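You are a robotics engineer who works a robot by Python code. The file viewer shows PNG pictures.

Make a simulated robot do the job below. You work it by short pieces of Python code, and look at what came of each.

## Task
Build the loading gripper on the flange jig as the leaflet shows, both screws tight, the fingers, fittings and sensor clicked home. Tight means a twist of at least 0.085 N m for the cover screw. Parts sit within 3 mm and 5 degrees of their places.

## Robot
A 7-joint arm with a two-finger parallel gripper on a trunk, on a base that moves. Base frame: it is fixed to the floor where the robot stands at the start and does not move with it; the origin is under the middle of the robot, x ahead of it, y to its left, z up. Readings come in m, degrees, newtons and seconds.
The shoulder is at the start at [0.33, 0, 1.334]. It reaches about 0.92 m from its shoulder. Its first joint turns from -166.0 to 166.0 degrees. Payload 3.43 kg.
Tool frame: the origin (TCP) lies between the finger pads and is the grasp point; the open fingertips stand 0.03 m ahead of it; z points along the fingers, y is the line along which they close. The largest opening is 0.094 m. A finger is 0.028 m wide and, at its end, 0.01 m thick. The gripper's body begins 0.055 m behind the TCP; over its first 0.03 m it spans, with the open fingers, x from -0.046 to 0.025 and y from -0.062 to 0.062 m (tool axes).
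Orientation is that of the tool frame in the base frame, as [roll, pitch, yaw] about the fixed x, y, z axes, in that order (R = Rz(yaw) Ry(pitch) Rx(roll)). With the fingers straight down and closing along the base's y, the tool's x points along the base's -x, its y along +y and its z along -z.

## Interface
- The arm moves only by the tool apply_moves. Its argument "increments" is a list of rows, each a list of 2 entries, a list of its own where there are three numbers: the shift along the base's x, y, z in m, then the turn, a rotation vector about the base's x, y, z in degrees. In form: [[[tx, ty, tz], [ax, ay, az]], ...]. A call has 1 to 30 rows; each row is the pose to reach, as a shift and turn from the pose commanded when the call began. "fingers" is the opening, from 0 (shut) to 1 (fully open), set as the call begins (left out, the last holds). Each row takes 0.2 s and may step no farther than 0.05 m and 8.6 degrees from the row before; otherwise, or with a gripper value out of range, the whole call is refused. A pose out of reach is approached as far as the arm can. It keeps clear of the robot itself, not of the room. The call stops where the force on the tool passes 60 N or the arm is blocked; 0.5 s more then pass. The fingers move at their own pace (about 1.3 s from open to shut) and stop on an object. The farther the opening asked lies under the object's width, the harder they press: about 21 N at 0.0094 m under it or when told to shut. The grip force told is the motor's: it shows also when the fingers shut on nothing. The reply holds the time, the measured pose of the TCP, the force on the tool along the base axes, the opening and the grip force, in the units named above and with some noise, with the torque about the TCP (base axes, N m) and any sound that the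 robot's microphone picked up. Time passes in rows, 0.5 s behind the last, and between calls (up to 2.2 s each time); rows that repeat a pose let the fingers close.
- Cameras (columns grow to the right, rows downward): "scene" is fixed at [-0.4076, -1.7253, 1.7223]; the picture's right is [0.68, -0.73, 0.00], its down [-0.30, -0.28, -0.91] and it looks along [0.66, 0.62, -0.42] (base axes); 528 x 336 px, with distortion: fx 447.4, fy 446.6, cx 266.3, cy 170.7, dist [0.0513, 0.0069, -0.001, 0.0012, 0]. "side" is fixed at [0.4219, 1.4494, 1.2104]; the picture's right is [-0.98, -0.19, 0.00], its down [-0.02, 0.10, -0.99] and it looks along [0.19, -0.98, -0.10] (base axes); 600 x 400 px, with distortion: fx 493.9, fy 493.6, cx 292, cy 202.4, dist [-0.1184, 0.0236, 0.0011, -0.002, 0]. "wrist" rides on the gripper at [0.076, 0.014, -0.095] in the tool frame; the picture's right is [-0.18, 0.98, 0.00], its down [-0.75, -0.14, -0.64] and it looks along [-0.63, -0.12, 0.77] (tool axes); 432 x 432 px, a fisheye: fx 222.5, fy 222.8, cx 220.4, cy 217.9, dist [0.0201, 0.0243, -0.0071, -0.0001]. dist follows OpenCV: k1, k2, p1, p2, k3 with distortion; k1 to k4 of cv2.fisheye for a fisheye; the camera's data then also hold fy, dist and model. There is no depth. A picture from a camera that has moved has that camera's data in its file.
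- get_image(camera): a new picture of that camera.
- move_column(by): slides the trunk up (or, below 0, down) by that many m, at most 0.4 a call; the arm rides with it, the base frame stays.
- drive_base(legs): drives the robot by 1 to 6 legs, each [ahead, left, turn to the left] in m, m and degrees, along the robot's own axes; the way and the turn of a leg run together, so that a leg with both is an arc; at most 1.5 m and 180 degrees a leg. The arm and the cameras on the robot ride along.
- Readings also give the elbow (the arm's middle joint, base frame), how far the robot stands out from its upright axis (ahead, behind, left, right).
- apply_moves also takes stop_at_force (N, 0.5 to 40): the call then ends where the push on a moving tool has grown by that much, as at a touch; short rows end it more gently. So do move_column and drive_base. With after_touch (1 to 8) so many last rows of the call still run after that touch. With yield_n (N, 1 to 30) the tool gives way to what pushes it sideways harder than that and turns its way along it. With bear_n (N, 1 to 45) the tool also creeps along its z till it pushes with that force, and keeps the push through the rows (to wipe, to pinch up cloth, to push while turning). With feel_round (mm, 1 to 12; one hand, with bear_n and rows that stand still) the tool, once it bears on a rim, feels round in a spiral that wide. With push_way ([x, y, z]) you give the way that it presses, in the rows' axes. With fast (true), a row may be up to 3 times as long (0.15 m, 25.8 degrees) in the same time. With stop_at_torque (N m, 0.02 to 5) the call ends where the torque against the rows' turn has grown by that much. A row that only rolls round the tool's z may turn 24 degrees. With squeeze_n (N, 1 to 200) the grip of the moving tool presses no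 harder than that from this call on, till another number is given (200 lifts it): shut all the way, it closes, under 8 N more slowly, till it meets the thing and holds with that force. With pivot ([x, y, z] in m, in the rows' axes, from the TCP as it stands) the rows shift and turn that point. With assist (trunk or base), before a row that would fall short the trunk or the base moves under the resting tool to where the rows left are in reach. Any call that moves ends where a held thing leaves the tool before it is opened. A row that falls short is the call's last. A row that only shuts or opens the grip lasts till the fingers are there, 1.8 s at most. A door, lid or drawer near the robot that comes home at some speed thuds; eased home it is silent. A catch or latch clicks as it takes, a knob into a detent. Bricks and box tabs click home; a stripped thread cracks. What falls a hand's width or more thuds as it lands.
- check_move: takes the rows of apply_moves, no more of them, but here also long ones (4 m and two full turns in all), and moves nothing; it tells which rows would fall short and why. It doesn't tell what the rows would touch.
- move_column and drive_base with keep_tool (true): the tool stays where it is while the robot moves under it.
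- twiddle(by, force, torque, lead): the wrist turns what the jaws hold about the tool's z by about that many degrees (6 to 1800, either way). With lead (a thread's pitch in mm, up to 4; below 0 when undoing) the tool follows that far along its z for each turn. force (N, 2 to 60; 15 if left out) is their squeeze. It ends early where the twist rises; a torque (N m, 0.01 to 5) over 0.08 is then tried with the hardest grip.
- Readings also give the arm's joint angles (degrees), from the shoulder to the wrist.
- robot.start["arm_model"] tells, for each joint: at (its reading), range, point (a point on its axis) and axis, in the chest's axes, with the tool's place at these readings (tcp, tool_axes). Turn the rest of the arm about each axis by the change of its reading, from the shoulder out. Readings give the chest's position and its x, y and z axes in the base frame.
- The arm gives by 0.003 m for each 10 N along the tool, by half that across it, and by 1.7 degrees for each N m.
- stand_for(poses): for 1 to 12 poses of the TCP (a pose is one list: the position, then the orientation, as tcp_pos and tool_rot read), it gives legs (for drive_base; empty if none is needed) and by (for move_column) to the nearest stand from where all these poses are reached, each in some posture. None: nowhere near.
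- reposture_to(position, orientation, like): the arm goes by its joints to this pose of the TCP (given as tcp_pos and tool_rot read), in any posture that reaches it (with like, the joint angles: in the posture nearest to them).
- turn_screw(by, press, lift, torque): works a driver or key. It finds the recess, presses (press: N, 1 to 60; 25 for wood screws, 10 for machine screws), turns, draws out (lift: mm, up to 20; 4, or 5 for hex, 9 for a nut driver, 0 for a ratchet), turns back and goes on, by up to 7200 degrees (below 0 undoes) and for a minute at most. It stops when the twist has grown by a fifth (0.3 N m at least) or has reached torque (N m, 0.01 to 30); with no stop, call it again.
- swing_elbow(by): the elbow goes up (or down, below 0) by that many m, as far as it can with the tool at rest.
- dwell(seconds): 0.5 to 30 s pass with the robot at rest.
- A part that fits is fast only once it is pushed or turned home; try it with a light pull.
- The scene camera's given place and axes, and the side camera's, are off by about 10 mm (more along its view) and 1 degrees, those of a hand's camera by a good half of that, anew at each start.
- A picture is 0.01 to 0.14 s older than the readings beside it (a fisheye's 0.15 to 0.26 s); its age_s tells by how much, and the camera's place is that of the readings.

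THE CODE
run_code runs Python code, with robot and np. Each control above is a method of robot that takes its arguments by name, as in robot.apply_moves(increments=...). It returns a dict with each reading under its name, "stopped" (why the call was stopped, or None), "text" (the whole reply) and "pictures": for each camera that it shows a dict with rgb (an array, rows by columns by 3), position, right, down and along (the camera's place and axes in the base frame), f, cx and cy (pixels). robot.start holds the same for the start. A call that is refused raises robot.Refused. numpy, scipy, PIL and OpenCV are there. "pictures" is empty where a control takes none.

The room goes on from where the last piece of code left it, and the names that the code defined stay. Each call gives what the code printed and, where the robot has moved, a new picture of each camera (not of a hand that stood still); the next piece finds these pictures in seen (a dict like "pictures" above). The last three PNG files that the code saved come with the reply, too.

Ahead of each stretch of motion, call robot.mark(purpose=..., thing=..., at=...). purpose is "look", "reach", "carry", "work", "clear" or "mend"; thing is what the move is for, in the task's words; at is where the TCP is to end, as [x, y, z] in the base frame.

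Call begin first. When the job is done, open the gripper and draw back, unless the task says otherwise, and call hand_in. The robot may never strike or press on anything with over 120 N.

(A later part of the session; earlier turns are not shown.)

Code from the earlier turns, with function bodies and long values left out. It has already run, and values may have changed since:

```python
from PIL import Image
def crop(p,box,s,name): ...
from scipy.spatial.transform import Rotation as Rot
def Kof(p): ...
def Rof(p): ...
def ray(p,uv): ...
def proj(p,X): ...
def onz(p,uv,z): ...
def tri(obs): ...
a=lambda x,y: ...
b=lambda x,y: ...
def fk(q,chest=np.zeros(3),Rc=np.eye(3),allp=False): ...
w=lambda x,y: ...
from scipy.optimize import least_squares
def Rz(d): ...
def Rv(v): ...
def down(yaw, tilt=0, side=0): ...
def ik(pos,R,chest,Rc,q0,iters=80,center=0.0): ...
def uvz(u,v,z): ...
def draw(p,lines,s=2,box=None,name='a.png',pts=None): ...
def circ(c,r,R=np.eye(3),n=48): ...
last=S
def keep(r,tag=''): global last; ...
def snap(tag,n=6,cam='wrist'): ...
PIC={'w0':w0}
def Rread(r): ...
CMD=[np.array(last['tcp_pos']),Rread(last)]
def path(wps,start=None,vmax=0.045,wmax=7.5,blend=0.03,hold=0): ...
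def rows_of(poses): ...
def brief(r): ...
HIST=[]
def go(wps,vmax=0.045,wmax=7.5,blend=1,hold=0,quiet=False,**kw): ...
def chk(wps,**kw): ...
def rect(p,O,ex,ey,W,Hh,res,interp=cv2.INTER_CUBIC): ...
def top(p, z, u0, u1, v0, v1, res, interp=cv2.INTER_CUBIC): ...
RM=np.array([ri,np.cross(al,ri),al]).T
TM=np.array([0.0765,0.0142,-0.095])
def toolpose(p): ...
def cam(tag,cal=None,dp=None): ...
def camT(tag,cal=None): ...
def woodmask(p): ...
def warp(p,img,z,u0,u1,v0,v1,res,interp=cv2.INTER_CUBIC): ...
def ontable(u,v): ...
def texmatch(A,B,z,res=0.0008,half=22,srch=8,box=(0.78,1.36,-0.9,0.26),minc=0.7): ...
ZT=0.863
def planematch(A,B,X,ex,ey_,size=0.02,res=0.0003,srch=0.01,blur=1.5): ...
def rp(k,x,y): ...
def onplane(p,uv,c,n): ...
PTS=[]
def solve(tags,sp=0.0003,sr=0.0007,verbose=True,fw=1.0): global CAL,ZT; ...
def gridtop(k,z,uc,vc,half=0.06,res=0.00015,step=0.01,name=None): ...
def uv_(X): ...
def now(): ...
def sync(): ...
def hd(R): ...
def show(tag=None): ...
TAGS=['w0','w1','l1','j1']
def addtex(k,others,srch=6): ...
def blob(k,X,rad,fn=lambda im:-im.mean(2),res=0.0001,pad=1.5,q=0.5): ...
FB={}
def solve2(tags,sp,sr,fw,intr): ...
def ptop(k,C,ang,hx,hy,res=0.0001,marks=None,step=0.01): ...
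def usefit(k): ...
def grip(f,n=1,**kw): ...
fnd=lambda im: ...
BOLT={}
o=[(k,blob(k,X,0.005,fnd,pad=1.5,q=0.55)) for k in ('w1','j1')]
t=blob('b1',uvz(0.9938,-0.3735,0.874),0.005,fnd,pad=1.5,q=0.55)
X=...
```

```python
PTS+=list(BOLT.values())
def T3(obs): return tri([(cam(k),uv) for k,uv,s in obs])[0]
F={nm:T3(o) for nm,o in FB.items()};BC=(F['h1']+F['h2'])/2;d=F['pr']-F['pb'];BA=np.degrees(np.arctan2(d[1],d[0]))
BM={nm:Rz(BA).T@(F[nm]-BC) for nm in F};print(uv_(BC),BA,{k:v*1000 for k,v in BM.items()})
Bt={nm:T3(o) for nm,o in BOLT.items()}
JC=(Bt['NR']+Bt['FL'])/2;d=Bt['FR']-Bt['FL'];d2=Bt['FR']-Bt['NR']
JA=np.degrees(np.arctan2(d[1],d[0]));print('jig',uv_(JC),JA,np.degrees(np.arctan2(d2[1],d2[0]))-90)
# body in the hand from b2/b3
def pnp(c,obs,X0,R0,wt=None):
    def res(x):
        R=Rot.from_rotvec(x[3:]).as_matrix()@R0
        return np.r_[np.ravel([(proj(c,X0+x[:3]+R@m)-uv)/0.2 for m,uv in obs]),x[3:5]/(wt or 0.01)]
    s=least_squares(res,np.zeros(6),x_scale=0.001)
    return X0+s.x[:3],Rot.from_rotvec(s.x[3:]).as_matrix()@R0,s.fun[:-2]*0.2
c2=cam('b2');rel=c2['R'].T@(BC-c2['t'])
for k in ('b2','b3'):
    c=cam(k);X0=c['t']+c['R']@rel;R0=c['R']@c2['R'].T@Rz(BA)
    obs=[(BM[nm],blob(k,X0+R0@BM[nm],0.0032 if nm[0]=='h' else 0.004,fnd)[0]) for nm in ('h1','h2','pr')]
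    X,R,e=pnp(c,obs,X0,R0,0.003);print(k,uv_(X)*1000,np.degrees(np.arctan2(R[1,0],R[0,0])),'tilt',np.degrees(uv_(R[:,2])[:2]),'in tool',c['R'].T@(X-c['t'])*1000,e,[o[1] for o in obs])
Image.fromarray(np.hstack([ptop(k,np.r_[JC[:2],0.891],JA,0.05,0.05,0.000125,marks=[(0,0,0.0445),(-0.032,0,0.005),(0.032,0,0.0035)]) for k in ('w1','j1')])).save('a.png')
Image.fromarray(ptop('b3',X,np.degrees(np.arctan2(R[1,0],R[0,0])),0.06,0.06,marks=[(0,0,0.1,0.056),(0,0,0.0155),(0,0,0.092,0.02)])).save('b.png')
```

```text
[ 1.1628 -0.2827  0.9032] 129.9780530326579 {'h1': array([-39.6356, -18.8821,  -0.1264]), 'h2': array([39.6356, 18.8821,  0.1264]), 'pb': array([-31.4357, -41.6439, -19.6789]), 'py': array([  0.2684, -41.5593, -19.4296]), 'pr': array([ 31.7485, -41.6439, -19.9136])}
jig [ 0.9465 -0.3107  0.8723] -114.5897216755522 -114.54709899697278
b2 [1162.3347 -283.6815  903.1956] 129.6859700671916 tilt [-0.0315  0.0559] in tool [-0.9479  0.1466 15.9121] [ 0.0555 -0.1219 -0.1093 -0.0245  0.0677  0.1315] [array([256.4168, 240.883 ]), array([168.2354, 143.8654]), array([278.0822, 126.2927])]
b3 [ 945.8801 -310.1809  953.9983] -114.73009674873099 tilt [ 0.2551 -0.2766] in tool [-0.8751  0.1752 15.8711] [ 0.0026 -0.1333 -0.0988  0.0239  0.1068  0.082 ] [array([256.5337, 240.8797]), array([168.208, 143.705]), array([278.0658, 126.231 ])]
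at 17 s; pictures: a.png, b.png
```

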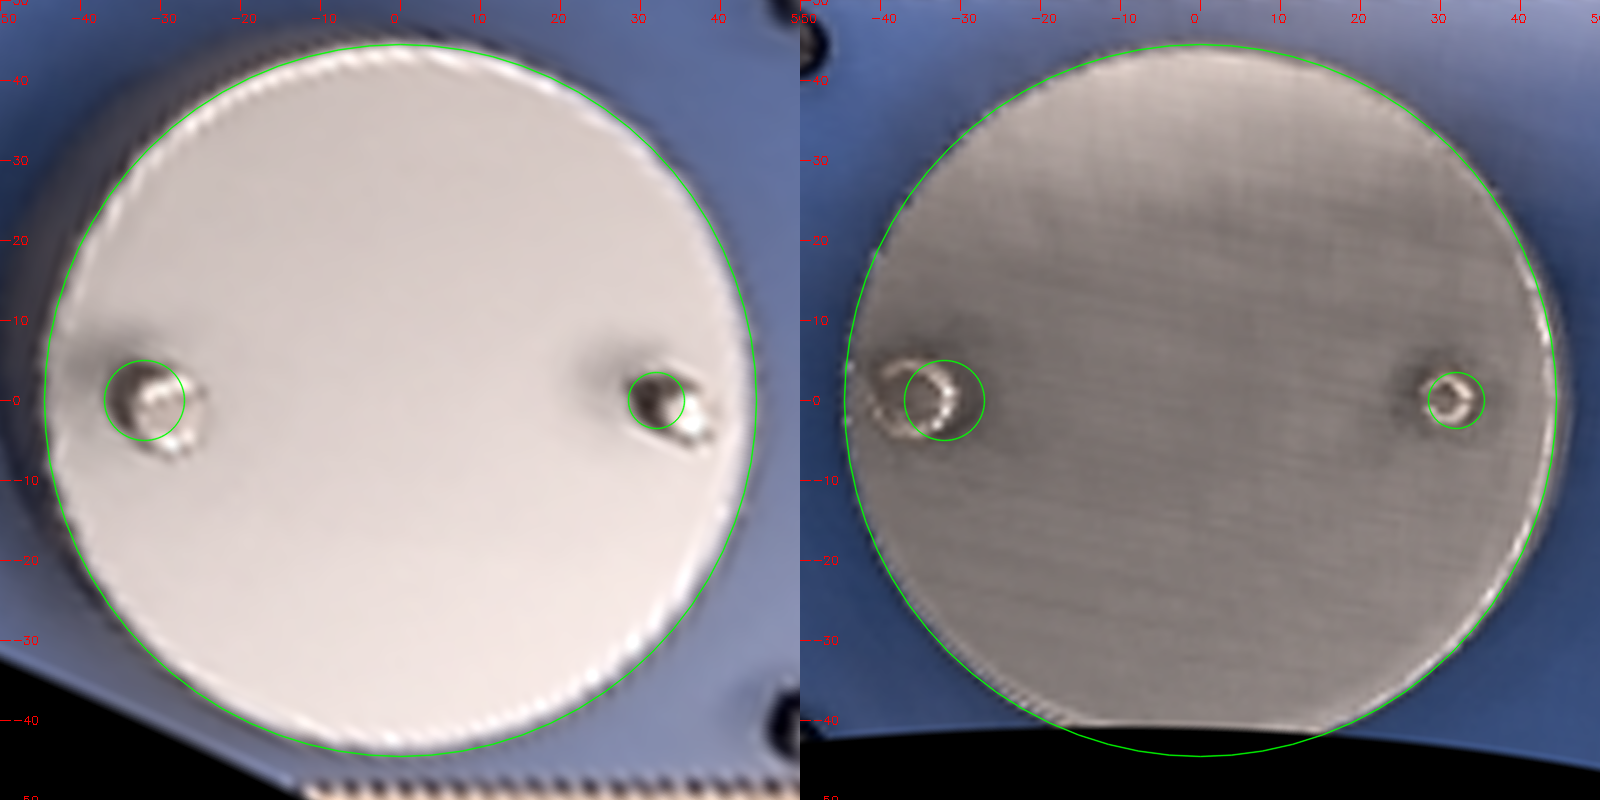

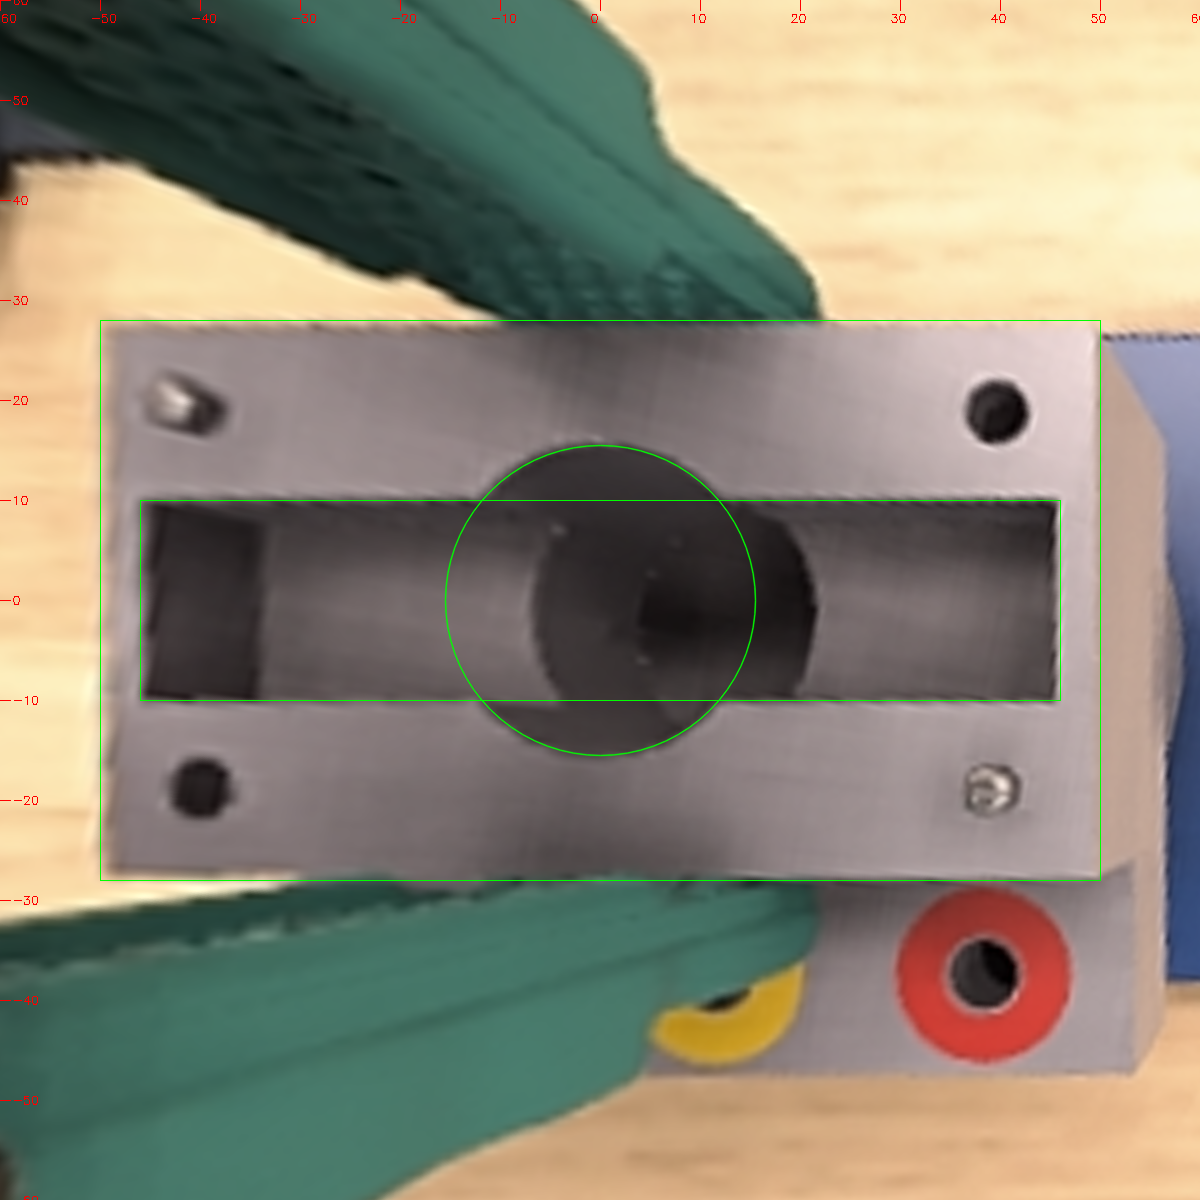

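```python
def place_pose(k,Xp,Rp,Xt,Rt):
    """tool pose that takes a held part from (Xp,Rp) as seen in picture k to (Xt,Rt)"""
    c=cam(k);dR=Rt@Rp.T
    return Xt+dR@(c['t']-Xp),dR@c['R']
JA=-114.57
usefit('b3')
Tt,Rt=place_pose('b3',X,R,np.r_[JC[:2],0.933],Rz(JA))
print(uv_(Tt),hd(Rt))
r=go([(Tt+[0,0,0.014],Rt,0.005),(Tt-[0,0,0.003],Rt,0.004)],stop_at_force=7)
p=snap('b4',8);show('b4')
```

```text
[ 0.9467 -0.3115  0.9489] 65.42204477103436
t 19.2 pos [0.733, -0.6778, 0.9515] rot [179.9, -0.3, -114.5] F [0.1, -0.5, 0.9] T [0.03, -0.01, -0.01] gap 0.0561 grip 21.0 stopped stopped in row 8: the force on the tool changed by as much as was asked; the commanded pose now lies on the row's line, as far along as the tool got
    joint angles: [-50.8, 52.6, 103.6, 128.8, -52.7, -103.3, -167.7]
    joints allow a turn about the tool's z of: [360.0, -10.0]
    stopped in row 8: the force on the tool changed by as much as was asked; the commanded pose now lies on the row's line, as far along as the tool got
    cmd [ 0.733  -0.6778  0.9515] err mm [0. 0. 0.]
tool uvz [ 947.0285 -311.6959  950.9584] heading 65.43 z axis u,v deg [ 0.0433 -0.2648] | vs cmd mm [-1.0522  1.1057 -0.5416] | reading-cam [ 1.0522 -1.1057  0.5416]
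at 19 s; pictures: scene, wrist, side
```

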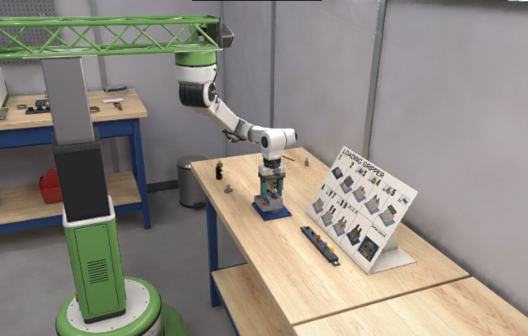

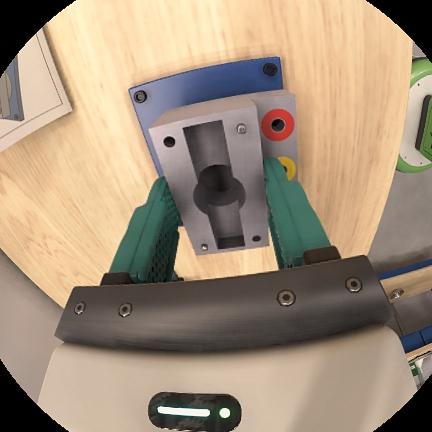

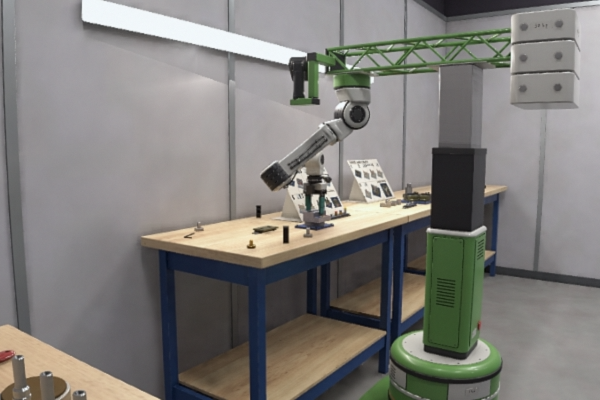

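```python
def localize(k,refs,extra=None,sp=0.001,sr=0.0015,srch=8,verbose=True,minc=0.75):
    """fit only this picture's pose: bench texture against fixed reference pictures, plus known points [(X,uv,sigma)]"""
    PIC[k].pop('dp',None)
    for rep in range(2):
        ms=[]
        for o in refs:
            m=texmatch(cam(o),cam(k),ZT,srch=srch if rep==0 else 3,minc=minc)
            if m: ms.append((onz(cam(o),[t[0] for t in m],ZT).reshape(-1,3),np.array([t[1] for t in m]),np.array([t[2] for t in m])))
        ex=extra(k) if callable(extra) else (extra or [])
        def res(x):
            c=cam(k,None,x);R_=[np.einsum('nij,nj->ni',W_,XA-onz(c,uv,ZT).reshape(-1,3)).ravel() for XA,uv,W_ in ms]
            R_+=[(proj(c,X_)-uv)/s for X_,uv,s in ex]
            return np.concatenate(R_+[x[:3]/sr,x[3:]/sp])
        s=least_squares(res,PIC[k].get('dp',np.zeros(6)),loss='soft_l1',f_scale=1.5,x_scale=0.001);PIC[k]['dp']=s.x
    sd_=np.sqrt(np.diag(np.linalg.inv(s.jac.T@s.jac)))
    c=cam(k)
    if verbose: print(k,'n',[len(m[0]) for m in ms],len(ex),'rms',round(float(np.sqrt(np.mean(s.fun**2))),2),'dp',np.round(np.degrees(s.x[:3]),2),np.round(s.x[3:]*1000,2),'sd mm',np.round(sd_[3:]*1000,2),'\n   tool',np.round(uv_(c['t'])*1000,2),'hd',round(hd(c['R']),2),'lean u,v',np.round(np.degrees(uv_(c['R'][:,2])[:2]),2))
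    return c
Bt['NL']=Bt['NR']+Bt['FL']-Bt['FR']
def boltobs(names):
    def f(k): return [(Bt[nm],blob(k,Bt[nm],0.005,fnd,pad=1.5,q=0.55)[0],0.3) for nm in names]
    return f
c=localize('b4',['w1','j1','b3'],boltobs(['FR','NR']))
X0=c['t']+c['R']@rel;R0=c['R']@c2['R'].T@Rz(BA)
obs=[(BM[nm],blob('b4',X0+R0@BM[nm],0.0032 if nm[0]=='h' else 0.004,fnd)[0]) for nm in ('h1','h2','pr')]
X,R,e=pnp(c,obs,X0,R0,0.02);print(uv_(X)*1000,np.degrees(np.arctan2(R[1,0],R[0,0])),'tilt',np.degrees(uv_(R[:,2])[:2]),'in tool',c['R'].T@(X-c['t'])*1000,e,[o[1] for o in obs])
q=snap('side4',8,'side');crop(q,(285,190,345,240),16,'a.png')
q=snap('sc4',8,'scene');crop(q,(240,170,305,225),16,'b.png')
```

```text
b4 n [51, 15, 145] 2 rms 0.56 dp [0.09 0.09 0.12] [-0.72  0.1   1.13] sd mm [0.02 0.04 0.02] 
   tool [ 946.34 -311.9   952.09] hd 65.56 lean u,v [-0.07 -0.22]
[ 946.1104 -311.3725  933.7564] -114.43957871231561 tilt [-0.1083 -0.2434] in tool [-0.6014  0.2032 18.3303] [-0.0087 -0.001   0.0023  0.0079  0.0058 -0.0087] [array([256.154 , 238.1088]), array([168.997 , 141.4415]), array([277.2469, 124.7648])]
at 19 s; pictures: a.png, b.png
```

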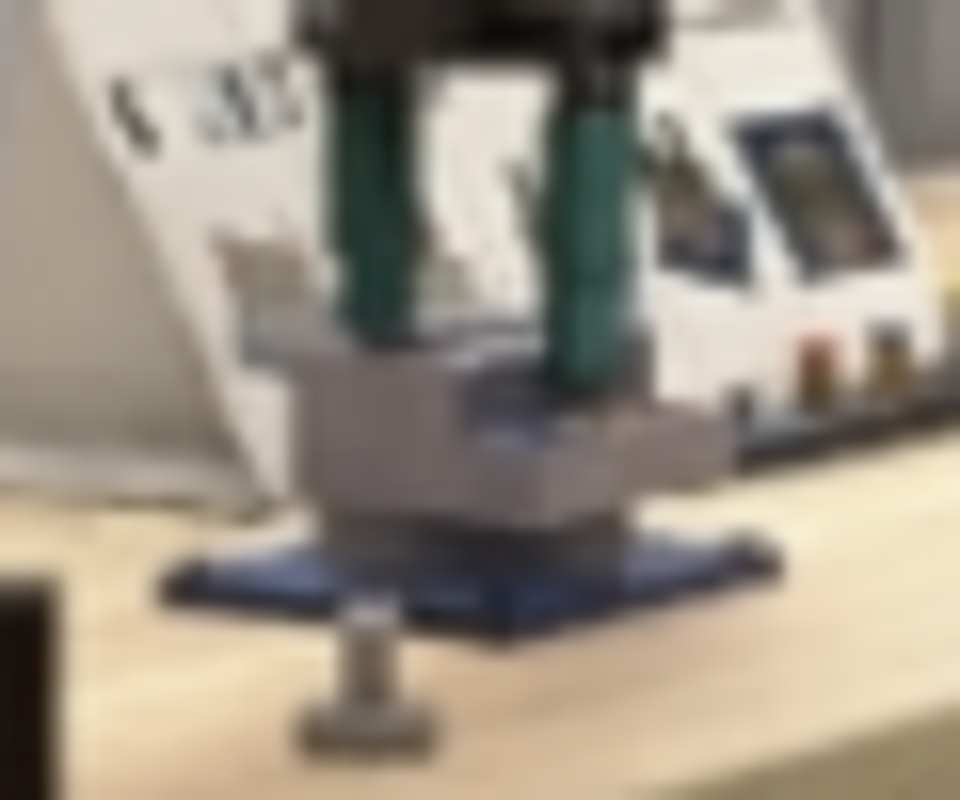

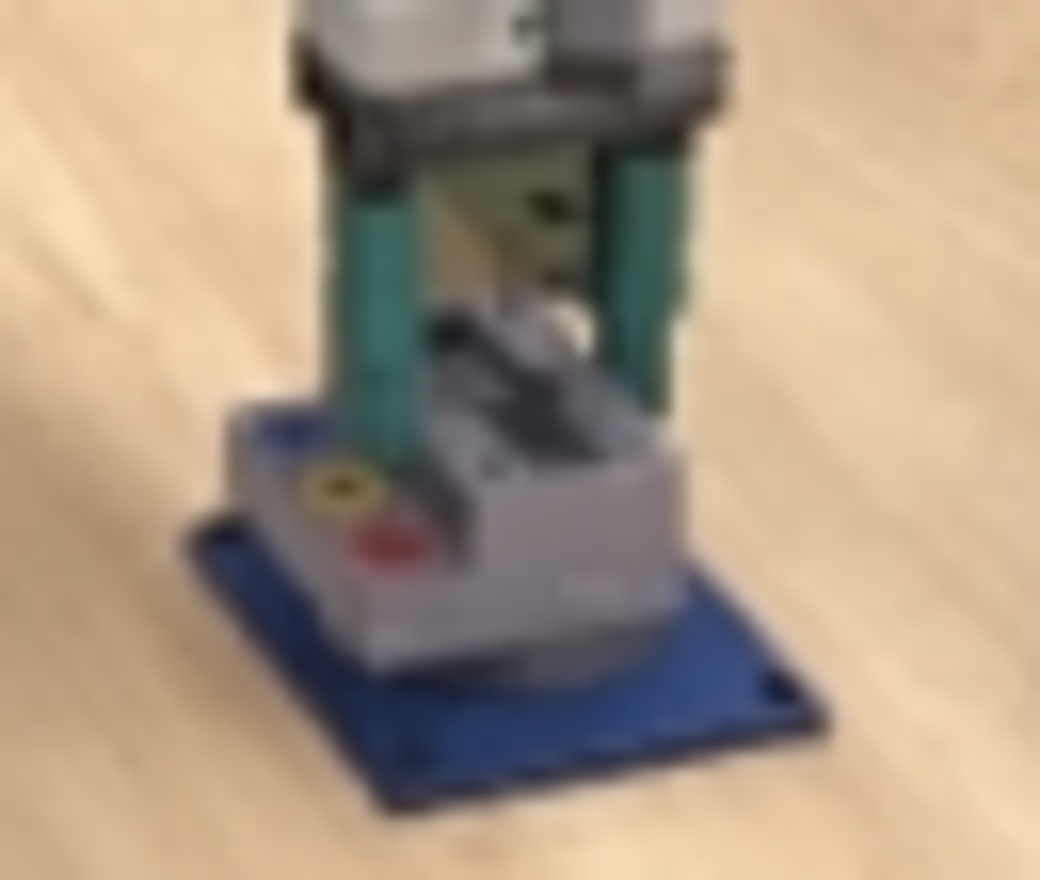

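```python
def go(wps,vmax=0.045,wmax=7.5,blend=1,hold=0,pre=0,quiet=False,**kw):
    poses=[(CMD[0].copy(),CMD[1].copy())]*pre+path(wps,vmax=vmax,wmax=wmax,blend=blend,hold=hold)
    while poses:
        part,poses=poses[:30],poses[30:]
        r=robot.apply_moves(increments=rows_of(part),**kw);keep(r)
        free=(r['stopped'] is None and not any(k in kw for k in ('bear_n','yield_n')))
        if free: CMD[0],CMD[1]=part[-1][0].copy(),part[-1][1].copy()
        else: CMD[0],CMD[1]=fkpose(r)
        HIST.append((CMD[0].copy(),CMD[1].copy(),{k:v for k,v in r.items() if k!='pictures'}))
        if not quiet: brief(r)
        if r['stopped']: break
    return r
def fkpose(r): return fk(r['joint angles'],np.array(r['chest position']),np.array(r['chest axes']).T)
def brief(r):
    print('t',r['time_s'],'uvz',np.round(uv_(r['tcp_pos'])*1000,1),'fk',np.round(uv_(fkpose(r)[0])*1000,1),'rot',r['tool_rot'],'F',np.round(uv_(r['force']),1),'T',np.round(uv_(r['ft_torque']),2),'gap',r['finger_gap'],'grip',r['grip_force'],'elbow',np.round(uv_(r['elbow']),2))
    known=('time_s','tcp_pos','tool_rot','force:','ft_torque','finger_gap','grip_force','elbow','trunk travel','robot x','stands out','chest')
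    for l in r['text'].split('\n'):
        if not l.startswith(known): print('   ',l)
def mark(purpose,thing,at): robot.mark(purpose=purpose,thing=thing,at=[round(float(x),4) for x in at])
w0c=cam('w0');print('jaw1 by wrist',uv_(onz(w0c,w(103,325),0.872)),'finger1',uv_(onz(w0c,w(279,441),0.915)))
usefit('b4')
P0_=CMD[0].copy()
mark('clear','gripper body',P0_+[0,0,0.04])
r=go([(P0_+[0,0,0.04],CMD[1],0.03)],pre=1,fingers=0.72)
p=snap('b5',8)
T=uvz(0.89,0.176,0.955)
mark('reach','piston',uvz(0.89,0.176,0.905))
r=go([(uvz(0.93,-0.1,1.0),down(35)),(uvz(0.89,0.13,0.985),down(0)),(T,down(-5))],fingers=0.4)
p=snap('p1',8);show('p1')
```

```text
jaw1 by wrist [ 0.8334 -0.0894  0.872 ] finger1 [0.8454 0.0417 0.915 ]
t 21.7 uvz [ 948.  -310.6  991. ] fk [ 946.7 -312.6  990.5] rot [179.8, -0.3, -114.5] F [-0.3 -0.1 -0.9] T [ 0.05 -0.01 -0.01] gap 0.0675 grip 0.0 elbow [0.93 0.01 1.11]
    joint angles: [-48.3, 53.1, 97.2, 131.9, -57.2, -108.7, -170.0]
    joints allow a turn about the tool's z of: [360.0, 0.0]
t 25.0 uvz [888.9 175.7 952.1] fk [890.5 175.1 951.2] rot [-179.9, -0.1, 174.7] F [ 0.2 -0.2 -0.2] T [ 0.   -0.03 -0.01] gap 0.0377 grip 0.0 elbow [0.6  0.17 1.31]
    joint angles: [-110.9, 91.6, 117.8, 103.9, -84.6, -62.8, -12.7]
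    joints allow a turn about the tool's z of: [180.0, -160.0]
tool uvz [889.8913 175.1702 950.799 ] heading -5.17 z axis u,v deg [-0.0004 -0.002 ] | vs cmd mm [-0.1087 -0.8298 -4.201 ] | reading-cam [-1.032   0.5559  1.301 ]
at 25 s; pictures: scene, wrist, side
```

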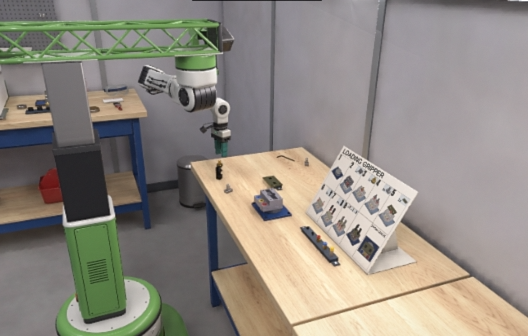

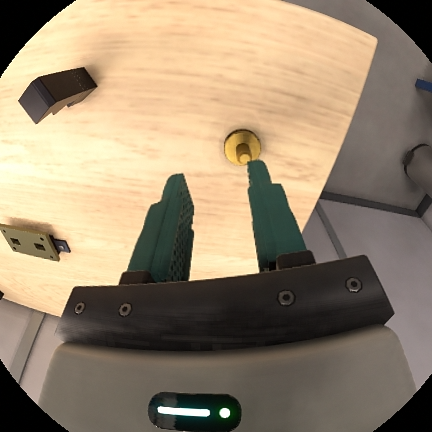

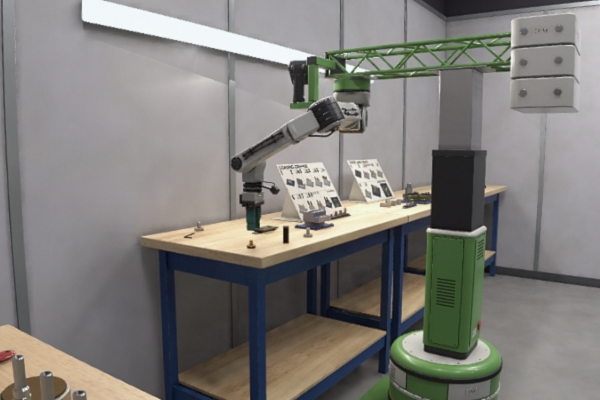

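```python
c=localize('b5',['w1','j1','b3'],boltobs(['FR','NR']))
X0=np.r_[JC[:2],0.9335];R0=Rz(JA)
obs=[(BM[nm],blob('b5',X0+R0@BM[nm],0.0032 if nm[0]=='h' else 0.004,fnd)[0]) for nm in ('h1','h2','pr')]
X,R,e=pnp(c,obs,X0,R0,0.003);print(uv_(X)*1000,np.degrees(np.arctan2(R[1,0],R[0,0])),'tilt',np.degrees(uv_(R[:,2])[:2]),e)
BX,BR=X,R
c=localize('p1',['w0','w1'])
crop(PIC['p1'],(212,120,277,185),14,'a.png')
crop(PIC['p1'],(10,55,110,135),10,'b.png')
Image.fromarray(ptop('b5',BX,JA,0.06,0.06,marks=[(0,0,0.1,0.056),(0,0,0.0155),(0,0,0.092,0.02)])).save('c.png')
```

```text
b5 n [81, 24, 158] 2 rms 0.76 dp [0.15 0.15 0.05] [-0.03 -1.64  1.18] sd mm [0.02 0.04 0.02] 
   tool [ 946.23 -312.87  990.87] hd 65.56 lean u,v [-0.16 -0.17]
[ 946.2275 -311.3418  933.9457] -114.4871333008615 tilt [-0.0241 -0.0339] [ 0.011  -0.089  -0.0814  0.0093  0.0781  0.0709]
p1 n [53, 29] 0 rms 0.99 dp [-0.18  0.13 -0.25] [-0.57 -0.49  3.08] sd mm [0.09 0.09 0.1 ] 
   tool [889.58 174.49 953.88] hd -5.41 lean u,v [-0.04 -0.22]
at 25 s; pictures: a.png, b.png, c.png
```

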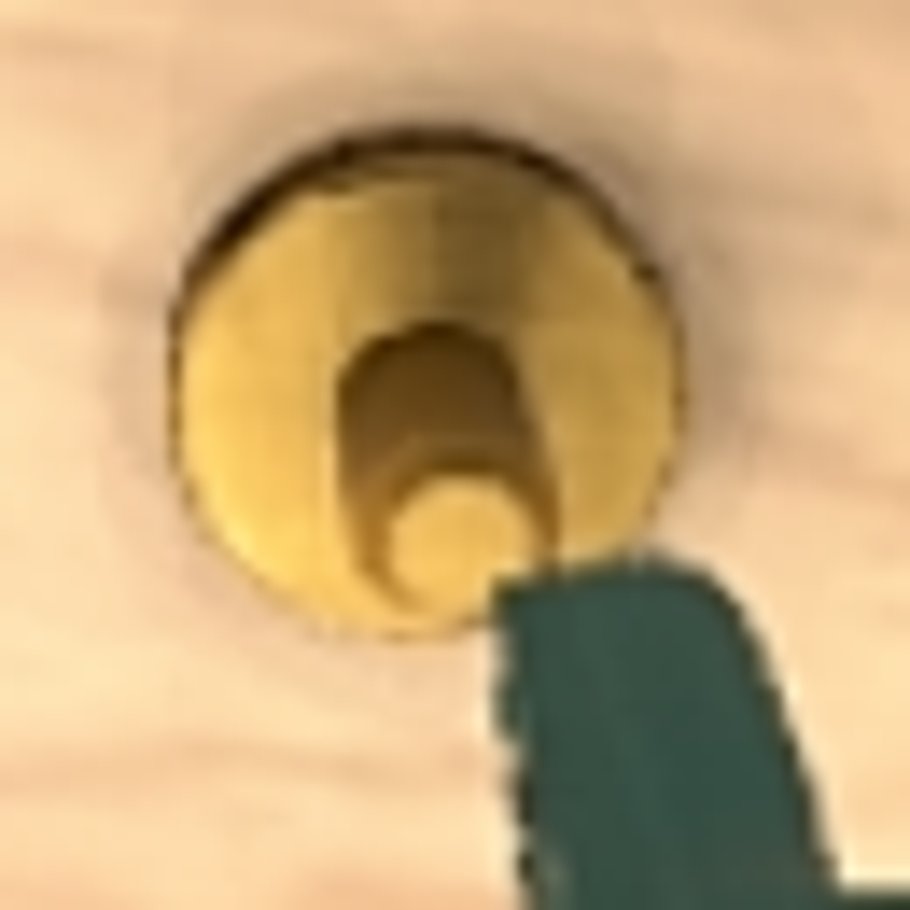

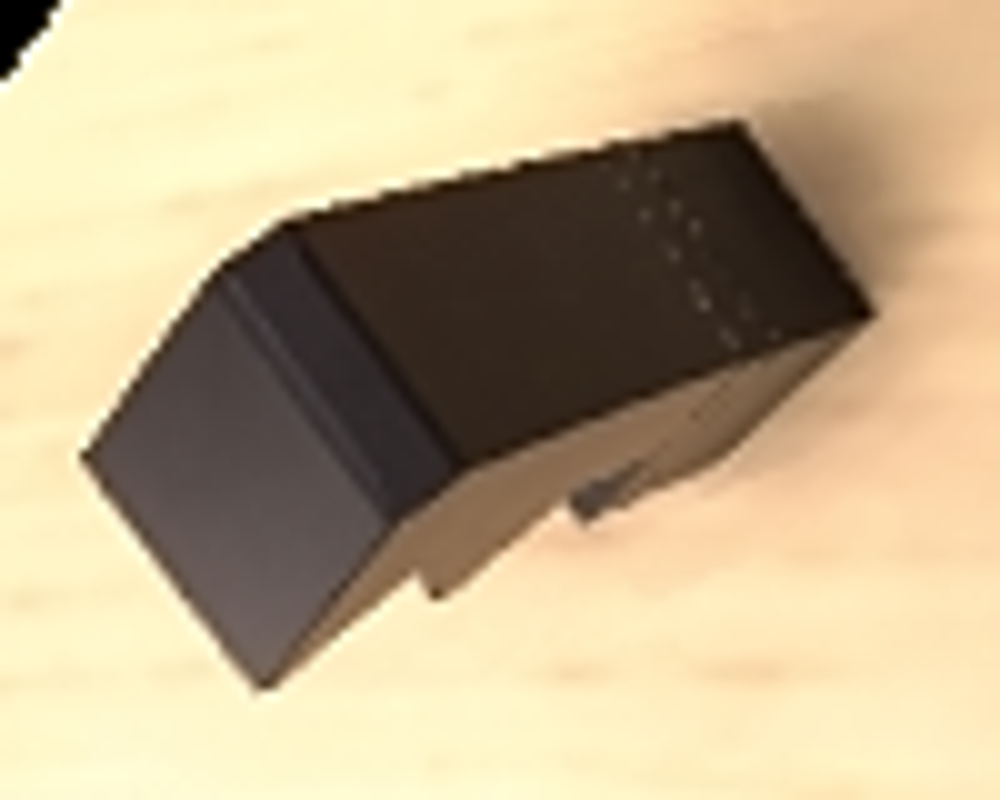

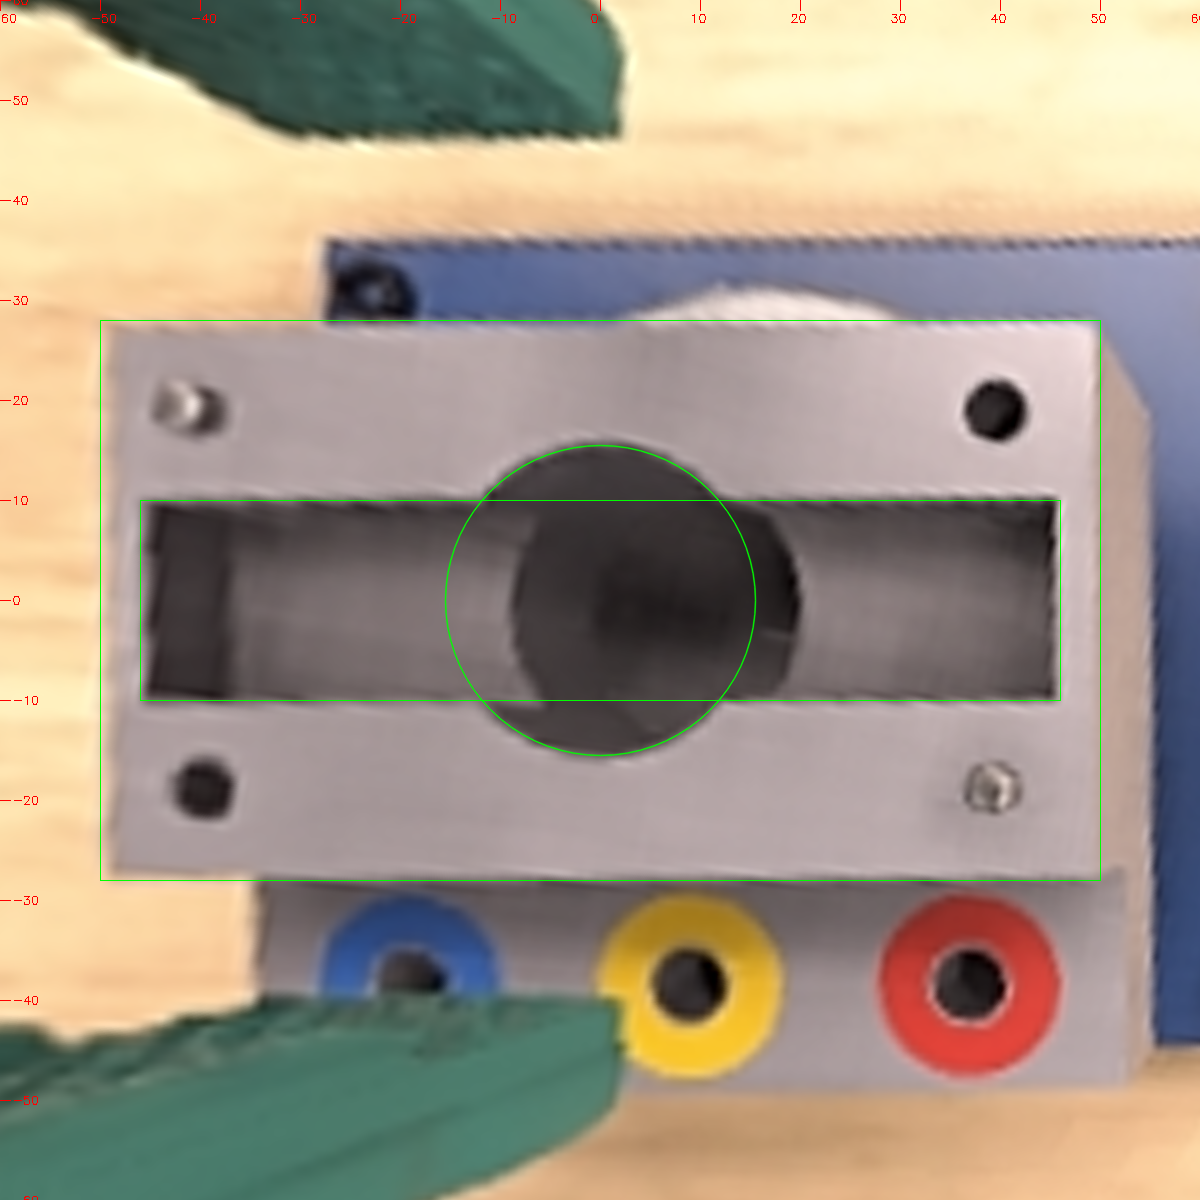

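```python
def fuse(p,r):
    t,R=toolpose(p);tf,Rf=fkpose(r);tr,Rr=np.array(r['tcp_pos']),Rread(r)
    p['raw']=(t,R)
    t=0.25*t+0.5*tf+0.25*tr;R=Rot.from_matrix([R,Rf,Rr]).mean([0.35,0.5,0.15]).as_matrix()
    Rc=R@RM;p.update(position=t+R@TM,right=Rc[:,0],down=Rc[:,1],along=Rc[:,2]);p.pop('dp',None)
_snap0=snap
def snap(tag,n=8,cam='wrist'):
    p=_snap0(tag,n,cam)
    if cam=='wrist':
        p['read']={k:v for k,v in last.items() if k!='pictures'};fuse(p,last)
    return p
for k in ('l1','j1','b1','b2','b3','b4','b5','p1','w1'):
    cands=[h[2] for h in HIST if np.abs(np.array(h[2]['joint angles'])-PIC[k]['q']).max()<0.15]
    r_=dict(cands[-1]) if cands else {'chest position':[0.5611,-0.4629,1.3341],'chest axes':[[0.912,-0.4103,0.0],[0.4103,0.912,-0.0001],[0.0001,0.0001,1.0]]}
    r_.update({'joint angles':PIC[k]['q'],'tcp_pos':PIC[k]['tcp'],'tool_rot':PIC[k]['rot']})
    fit=cam(k)['t'];fuse(PIC[k],r_);print(k,len(cands),'fit-fk',np.round(uv_(fit-fkpose(r_)[0])*1000,1),'fit-raw',np.round(uv_(fit-PIC[k]['raw'][0])*1000,1),'fit-read',np.round(uv_(fit-PIC[k]['tcp'])*1000,1))
addtex('b5',['w1','j1','b3']);addtex('p1',['w0','w1'],srch=10)
import time;t0=time.time();solve(TAGS,sp=0.0005,sr=0.001);print(time.time()-t0)
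```

```text
l1 1 fit-fk [-0.1  0.6 -0.7] fit-raw [-0.4  0.5 -1. ] fit-read [ 0.7  0.8 -0.2]
j1 1 fit-fk [ 0.9 -0.5  0. ] fit-raw [ 1.1 -0.4  0.3] fit-read [ 1.3 -0.8  0.8]
b1 1 fit-fk [-1.1  0.2 -1.6] fit-raw [-1.3  1.3 -0.6] fit-read [-2.4 -0.3 -1.3]
b2 1 fit-fk [-2.5 -1.6 -0.6] fit-raw [-0.4 -0.7  1.4] fit-read [-2.1 -1.5 -0.4]
b3 1 fit-fk [-1.4  0.5 -0.2] fit-raw [-0.8  0.4  0. ] fit-read [-0.5  0.6  1.1]
b4 1 fit-fk [-1.1  0.5  0.4] fit-raw [-0.7 -0.2  1.1] fit-read [-1.7  0.9  0.6]
b5 1 fit-fk [-0.5 -0.3  0.3] fit-raw [ 0.7 -1.5  1.2] fit-read [-1.8 -2.2 -0.1]
p1 1 fit-fk [-0.9 -0.6  2.7] fit-raw [-0.3 -0.7  3.1] fit-read [ 0.7 -1.2  1.8]
w1 0 fit-fk [ 0.3 -0.8 -1.5] fit-raw [ 2.  -1.1  0. ] fit-read [-0.1  0.6 -1.7]
w1 b5 78 [ 0.0607 -0.5672]
j1 b5 22 [-0.5878 -2.2941]
b3 b5 166 [-1.6903  0.4653]
w0 p1 57 [-2.0675  0.898 ]
w1 p1 27 [-2.906   2.2414]
rot deg [-0.1035 -0.3964  0.2773] +- [0.0305 0.0348 0.0563]
shift mm [-2.7752  0.8102  4.0332] +- [0.3502 0.1844 0.6606]
ZT 0.8607426075655521 0.0007096999796764684 fing [ 1.0748 -0.3675 -0.4713]
rms [0.82, 1.01, 0.88, 0.53, 0.67, 0.44, 0.47, 0.91, 1.06, 0.77, 1.37, 0.5, 0.75, 0.71, 0.29, 0.38, 0.67, 1.36]
w0 [-0.1163  0.0725  0.0061] [1.2145 1.2069 0.454 ]
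w1 [ 0.0298  0.0512 -0.0161] [ 1.0449 -0.4439 -0.7456]
l1 [ 0.0267 -0.0056 -0.0127] [ 0.1001  0.427  -0.4399]
j1 [ 0.0541 -0.1265 -0.0051] [ 1.1486 -0.7148  0.3494]
b1 [-0.0406  0.0524 -0.0256] [-0.3965  1.0526 -1.1612]
b2 [-0.01    0.1064 -0.0106] [-1.4438 -0.3782 -0.0683]
b3 [0.1092 0.0133 0.099 ] [-0.0951  0.8472  0.1493]
b5 [0.1026 0.0549 0.0492] [-0.309  -0.746   0.4308]
p1 [-0.1191  0.0475 -0.0209] [-0.0593  0.1055  2.577 ]
33.74739956855774
at 25 s; pictures: none, as the robot has not moved
```

```python
c=cam('p1');print(uv_(c['t']))
PX=onz(c,(242.4,148.8),ZT+0.007);print(uv_(PX)*1000)
d=ray(c,(244.4,158.1));s_=((PX-c['position'])[:2]@d[:2])/(d[:2]@d[:2]);print('stem top',uv_(c['position']+s_*d)*1000-uv_(PX)*1000*[1,1,0]-[0,0,ZT*1000])
def cyl(X,prof): return [circ(np.r_[X[:2],z],r_) for z,r_ in prof]
draw(c,cyl(PX,[(ZT+0.001,0.015),(ZT+0.007,0.015),(ZT+0.007,0.0055),(ZT+0.022,0.0055),(ZT+0.026,0.004)]),14,(212,120,277,185),'a.png');
q=snap('side_p',8,'side');crop(q,(235,225,300,260),16,'b.png')
```

```text
[0.8898 0.1753 0.9539]
[884.8984 194.5389 867.7426]
stem top [ 0.0194 -0.0467 25.9506]
at 25 s; pictures: a.png, b.png
```

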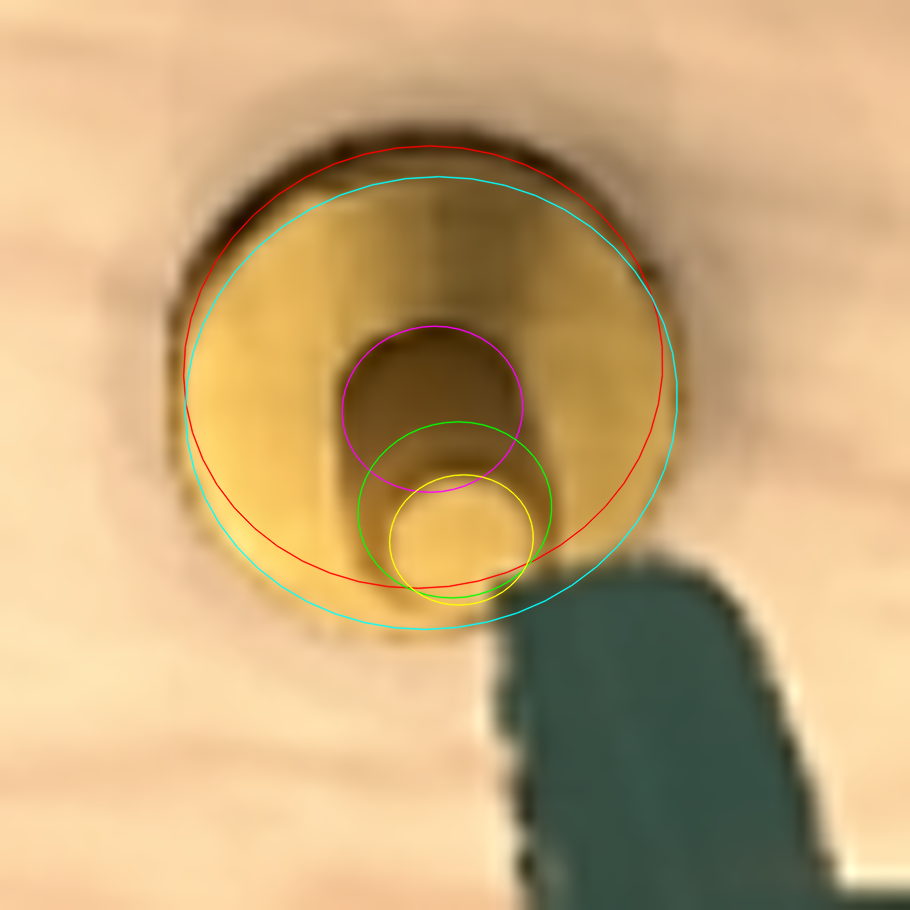

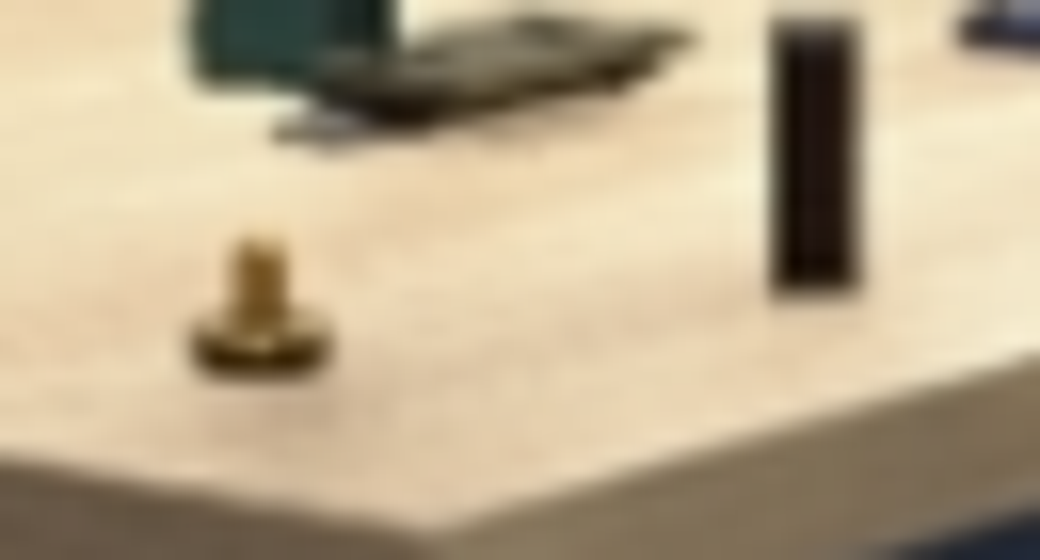

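```python
PX=onz(c,(242.4,148.8),ZT+0.009)
usefit('p1')
G=np.r_[PX[:2],ZT+0.0486]
r=go([(G+[0,0,0.018],down(-5),0.025),(G,down(-5),0.012)])
r=grip(0.0)
p=snap('p2');c=localize('p2',['p1'],sp=0.0007,sr=0.001)
draw(c,cyl(PX,[(ZT+0.001,0.015),(ZT+0.009,0.015),(ZT+0.009,0.006),(ZT+0.025,0.006),(ZT+0.028,0.004)]),10,(175,135,265,225),'a.png');
```

```text
t 26.2 uvz [884.3 195.1 907.6] fk [884.4 195.8 908.5] rot [-179.9, -0.1, 175.3] F [-0.  -0.7 -0.3] T [-0.   -0.02 -0.01] gap 0.0377 grip 0.0 elbow [0.6  0.17 1.28]
    joint angles: [-110.7, 86.9, 120.1, 97.1, -82.5, -60.8, -8.6]
    joints allow a turn about the tool's z of: [180.0, -200.0]
t 27.4 uvz [884.6 195.3 907.7] fk [885.  196.1 909. ] rot [-179.9, -0.1, 175.3] F [ 0.1 -0.2  0.2] T [0.01 0.03 0.01] gap 0.0113 grip 21.2 elbow [0.6  0.17 1.28]
    mean force: [-0.09, 0.07, 0.1]
    joint angles: [-110.7, 86.9, 120.0, 97.1, -82.5, -60.8, -8.6]
    joints allow a turn about the tool's z of: [180.0, -200.0]
p2 n [70] 0 rms 0.38 dp [-0.06  0.08 -0.01] [-0.96  0.19  0.42] sd mm [0.04 0.05 0.08] 
   tool [883.86 195.55 908.75] hd -4.78 lean u,v [-0.1  -0.18]
at 27 s; pictures: scene, wrist, side, a.png
```

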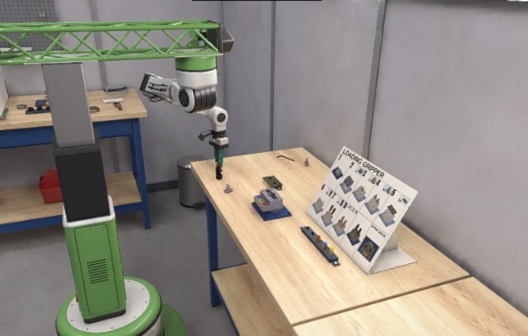

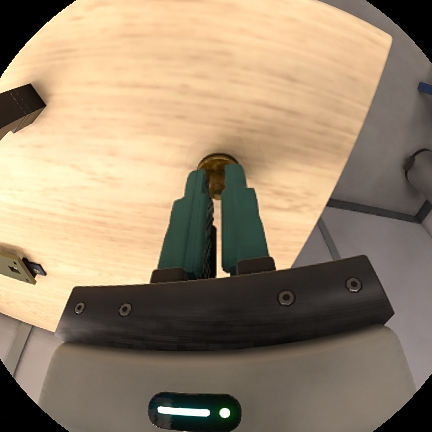

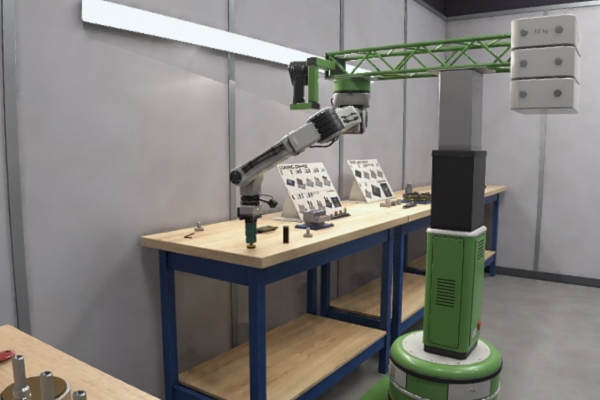

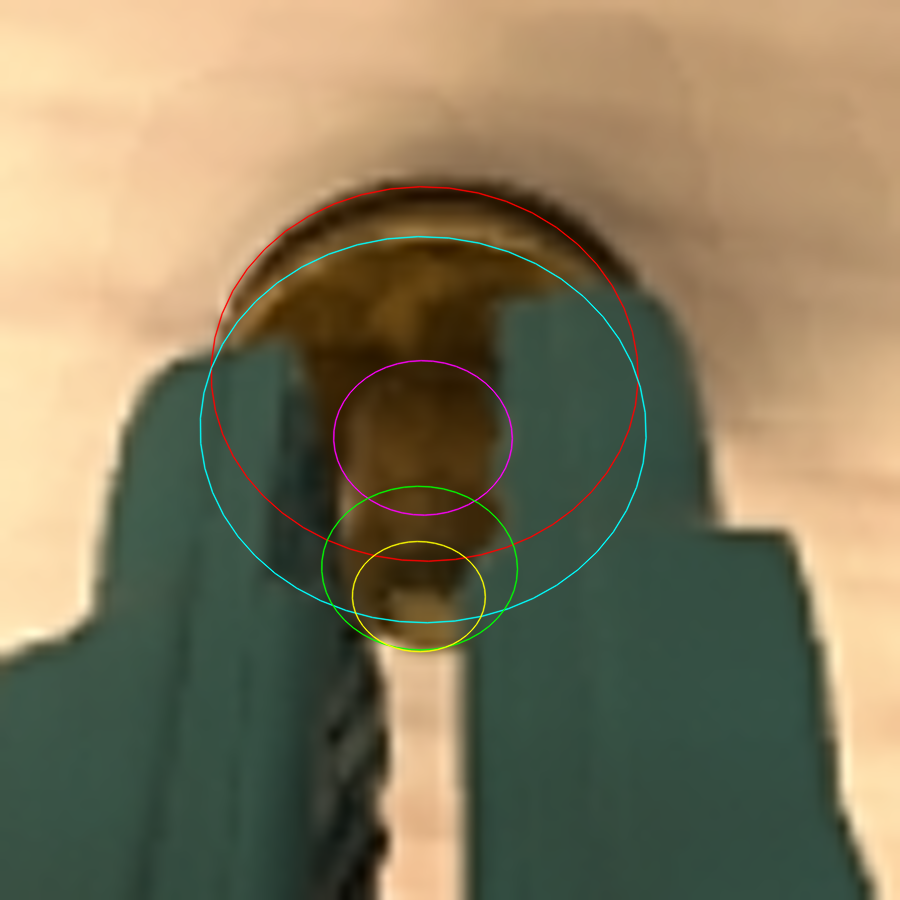

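```python
c2=cam('p2');relP=c2['R'].T@(np.r_[PX[:2],ZT]-c2['t']);print(relP*1000)
BX=np.r_[uvz(0.9465,-0.3111,0)[:2],0.9335]
usefit('p2')
T=BX+[0,0,0.048+0.008]
mark('carry','piston',BX+[0,0,0.031])
r=go([(CMD[0]+[0,0,0.05],down(-5),0.035),(uvz(0.91,0.05,1.0),down(-10)),(uvz(0.945,-0.27,1.005),down(-22)),(T,down(-24.5),0.03)])
p=snap('p3')
Image.fromarray(np.hstack([ptop('w0',uvz(0.835,-0.092,0.873),-114.5,0.04,0.04),ptop('w0',uvz(0.845,0.042,0.918),-114.5,0.04,0.04)])).save('a.png')
```

```text
[ 0.0813 -1.2272 48.0138]
t 30.9 uvz [ 948.5 -312.4  990.3] fk [ 948.  -312.2  991. ] rot [179.8, 0.3, 155.3] F [ 0.2 -0.   0. ] T [-0.02  0.    0.  ] gap 0.0113 grip 21.6 elbow [0.99 0.02 1.19]
    joint angles: [-41.5, 70.8, 102.2, 132.1, -67.5, -94.2, -91.3]
    joints allow a turn about the tool's z of: [280.0, -90.0]
at 31 s; pictures: scene, wrist, side, a.png
```

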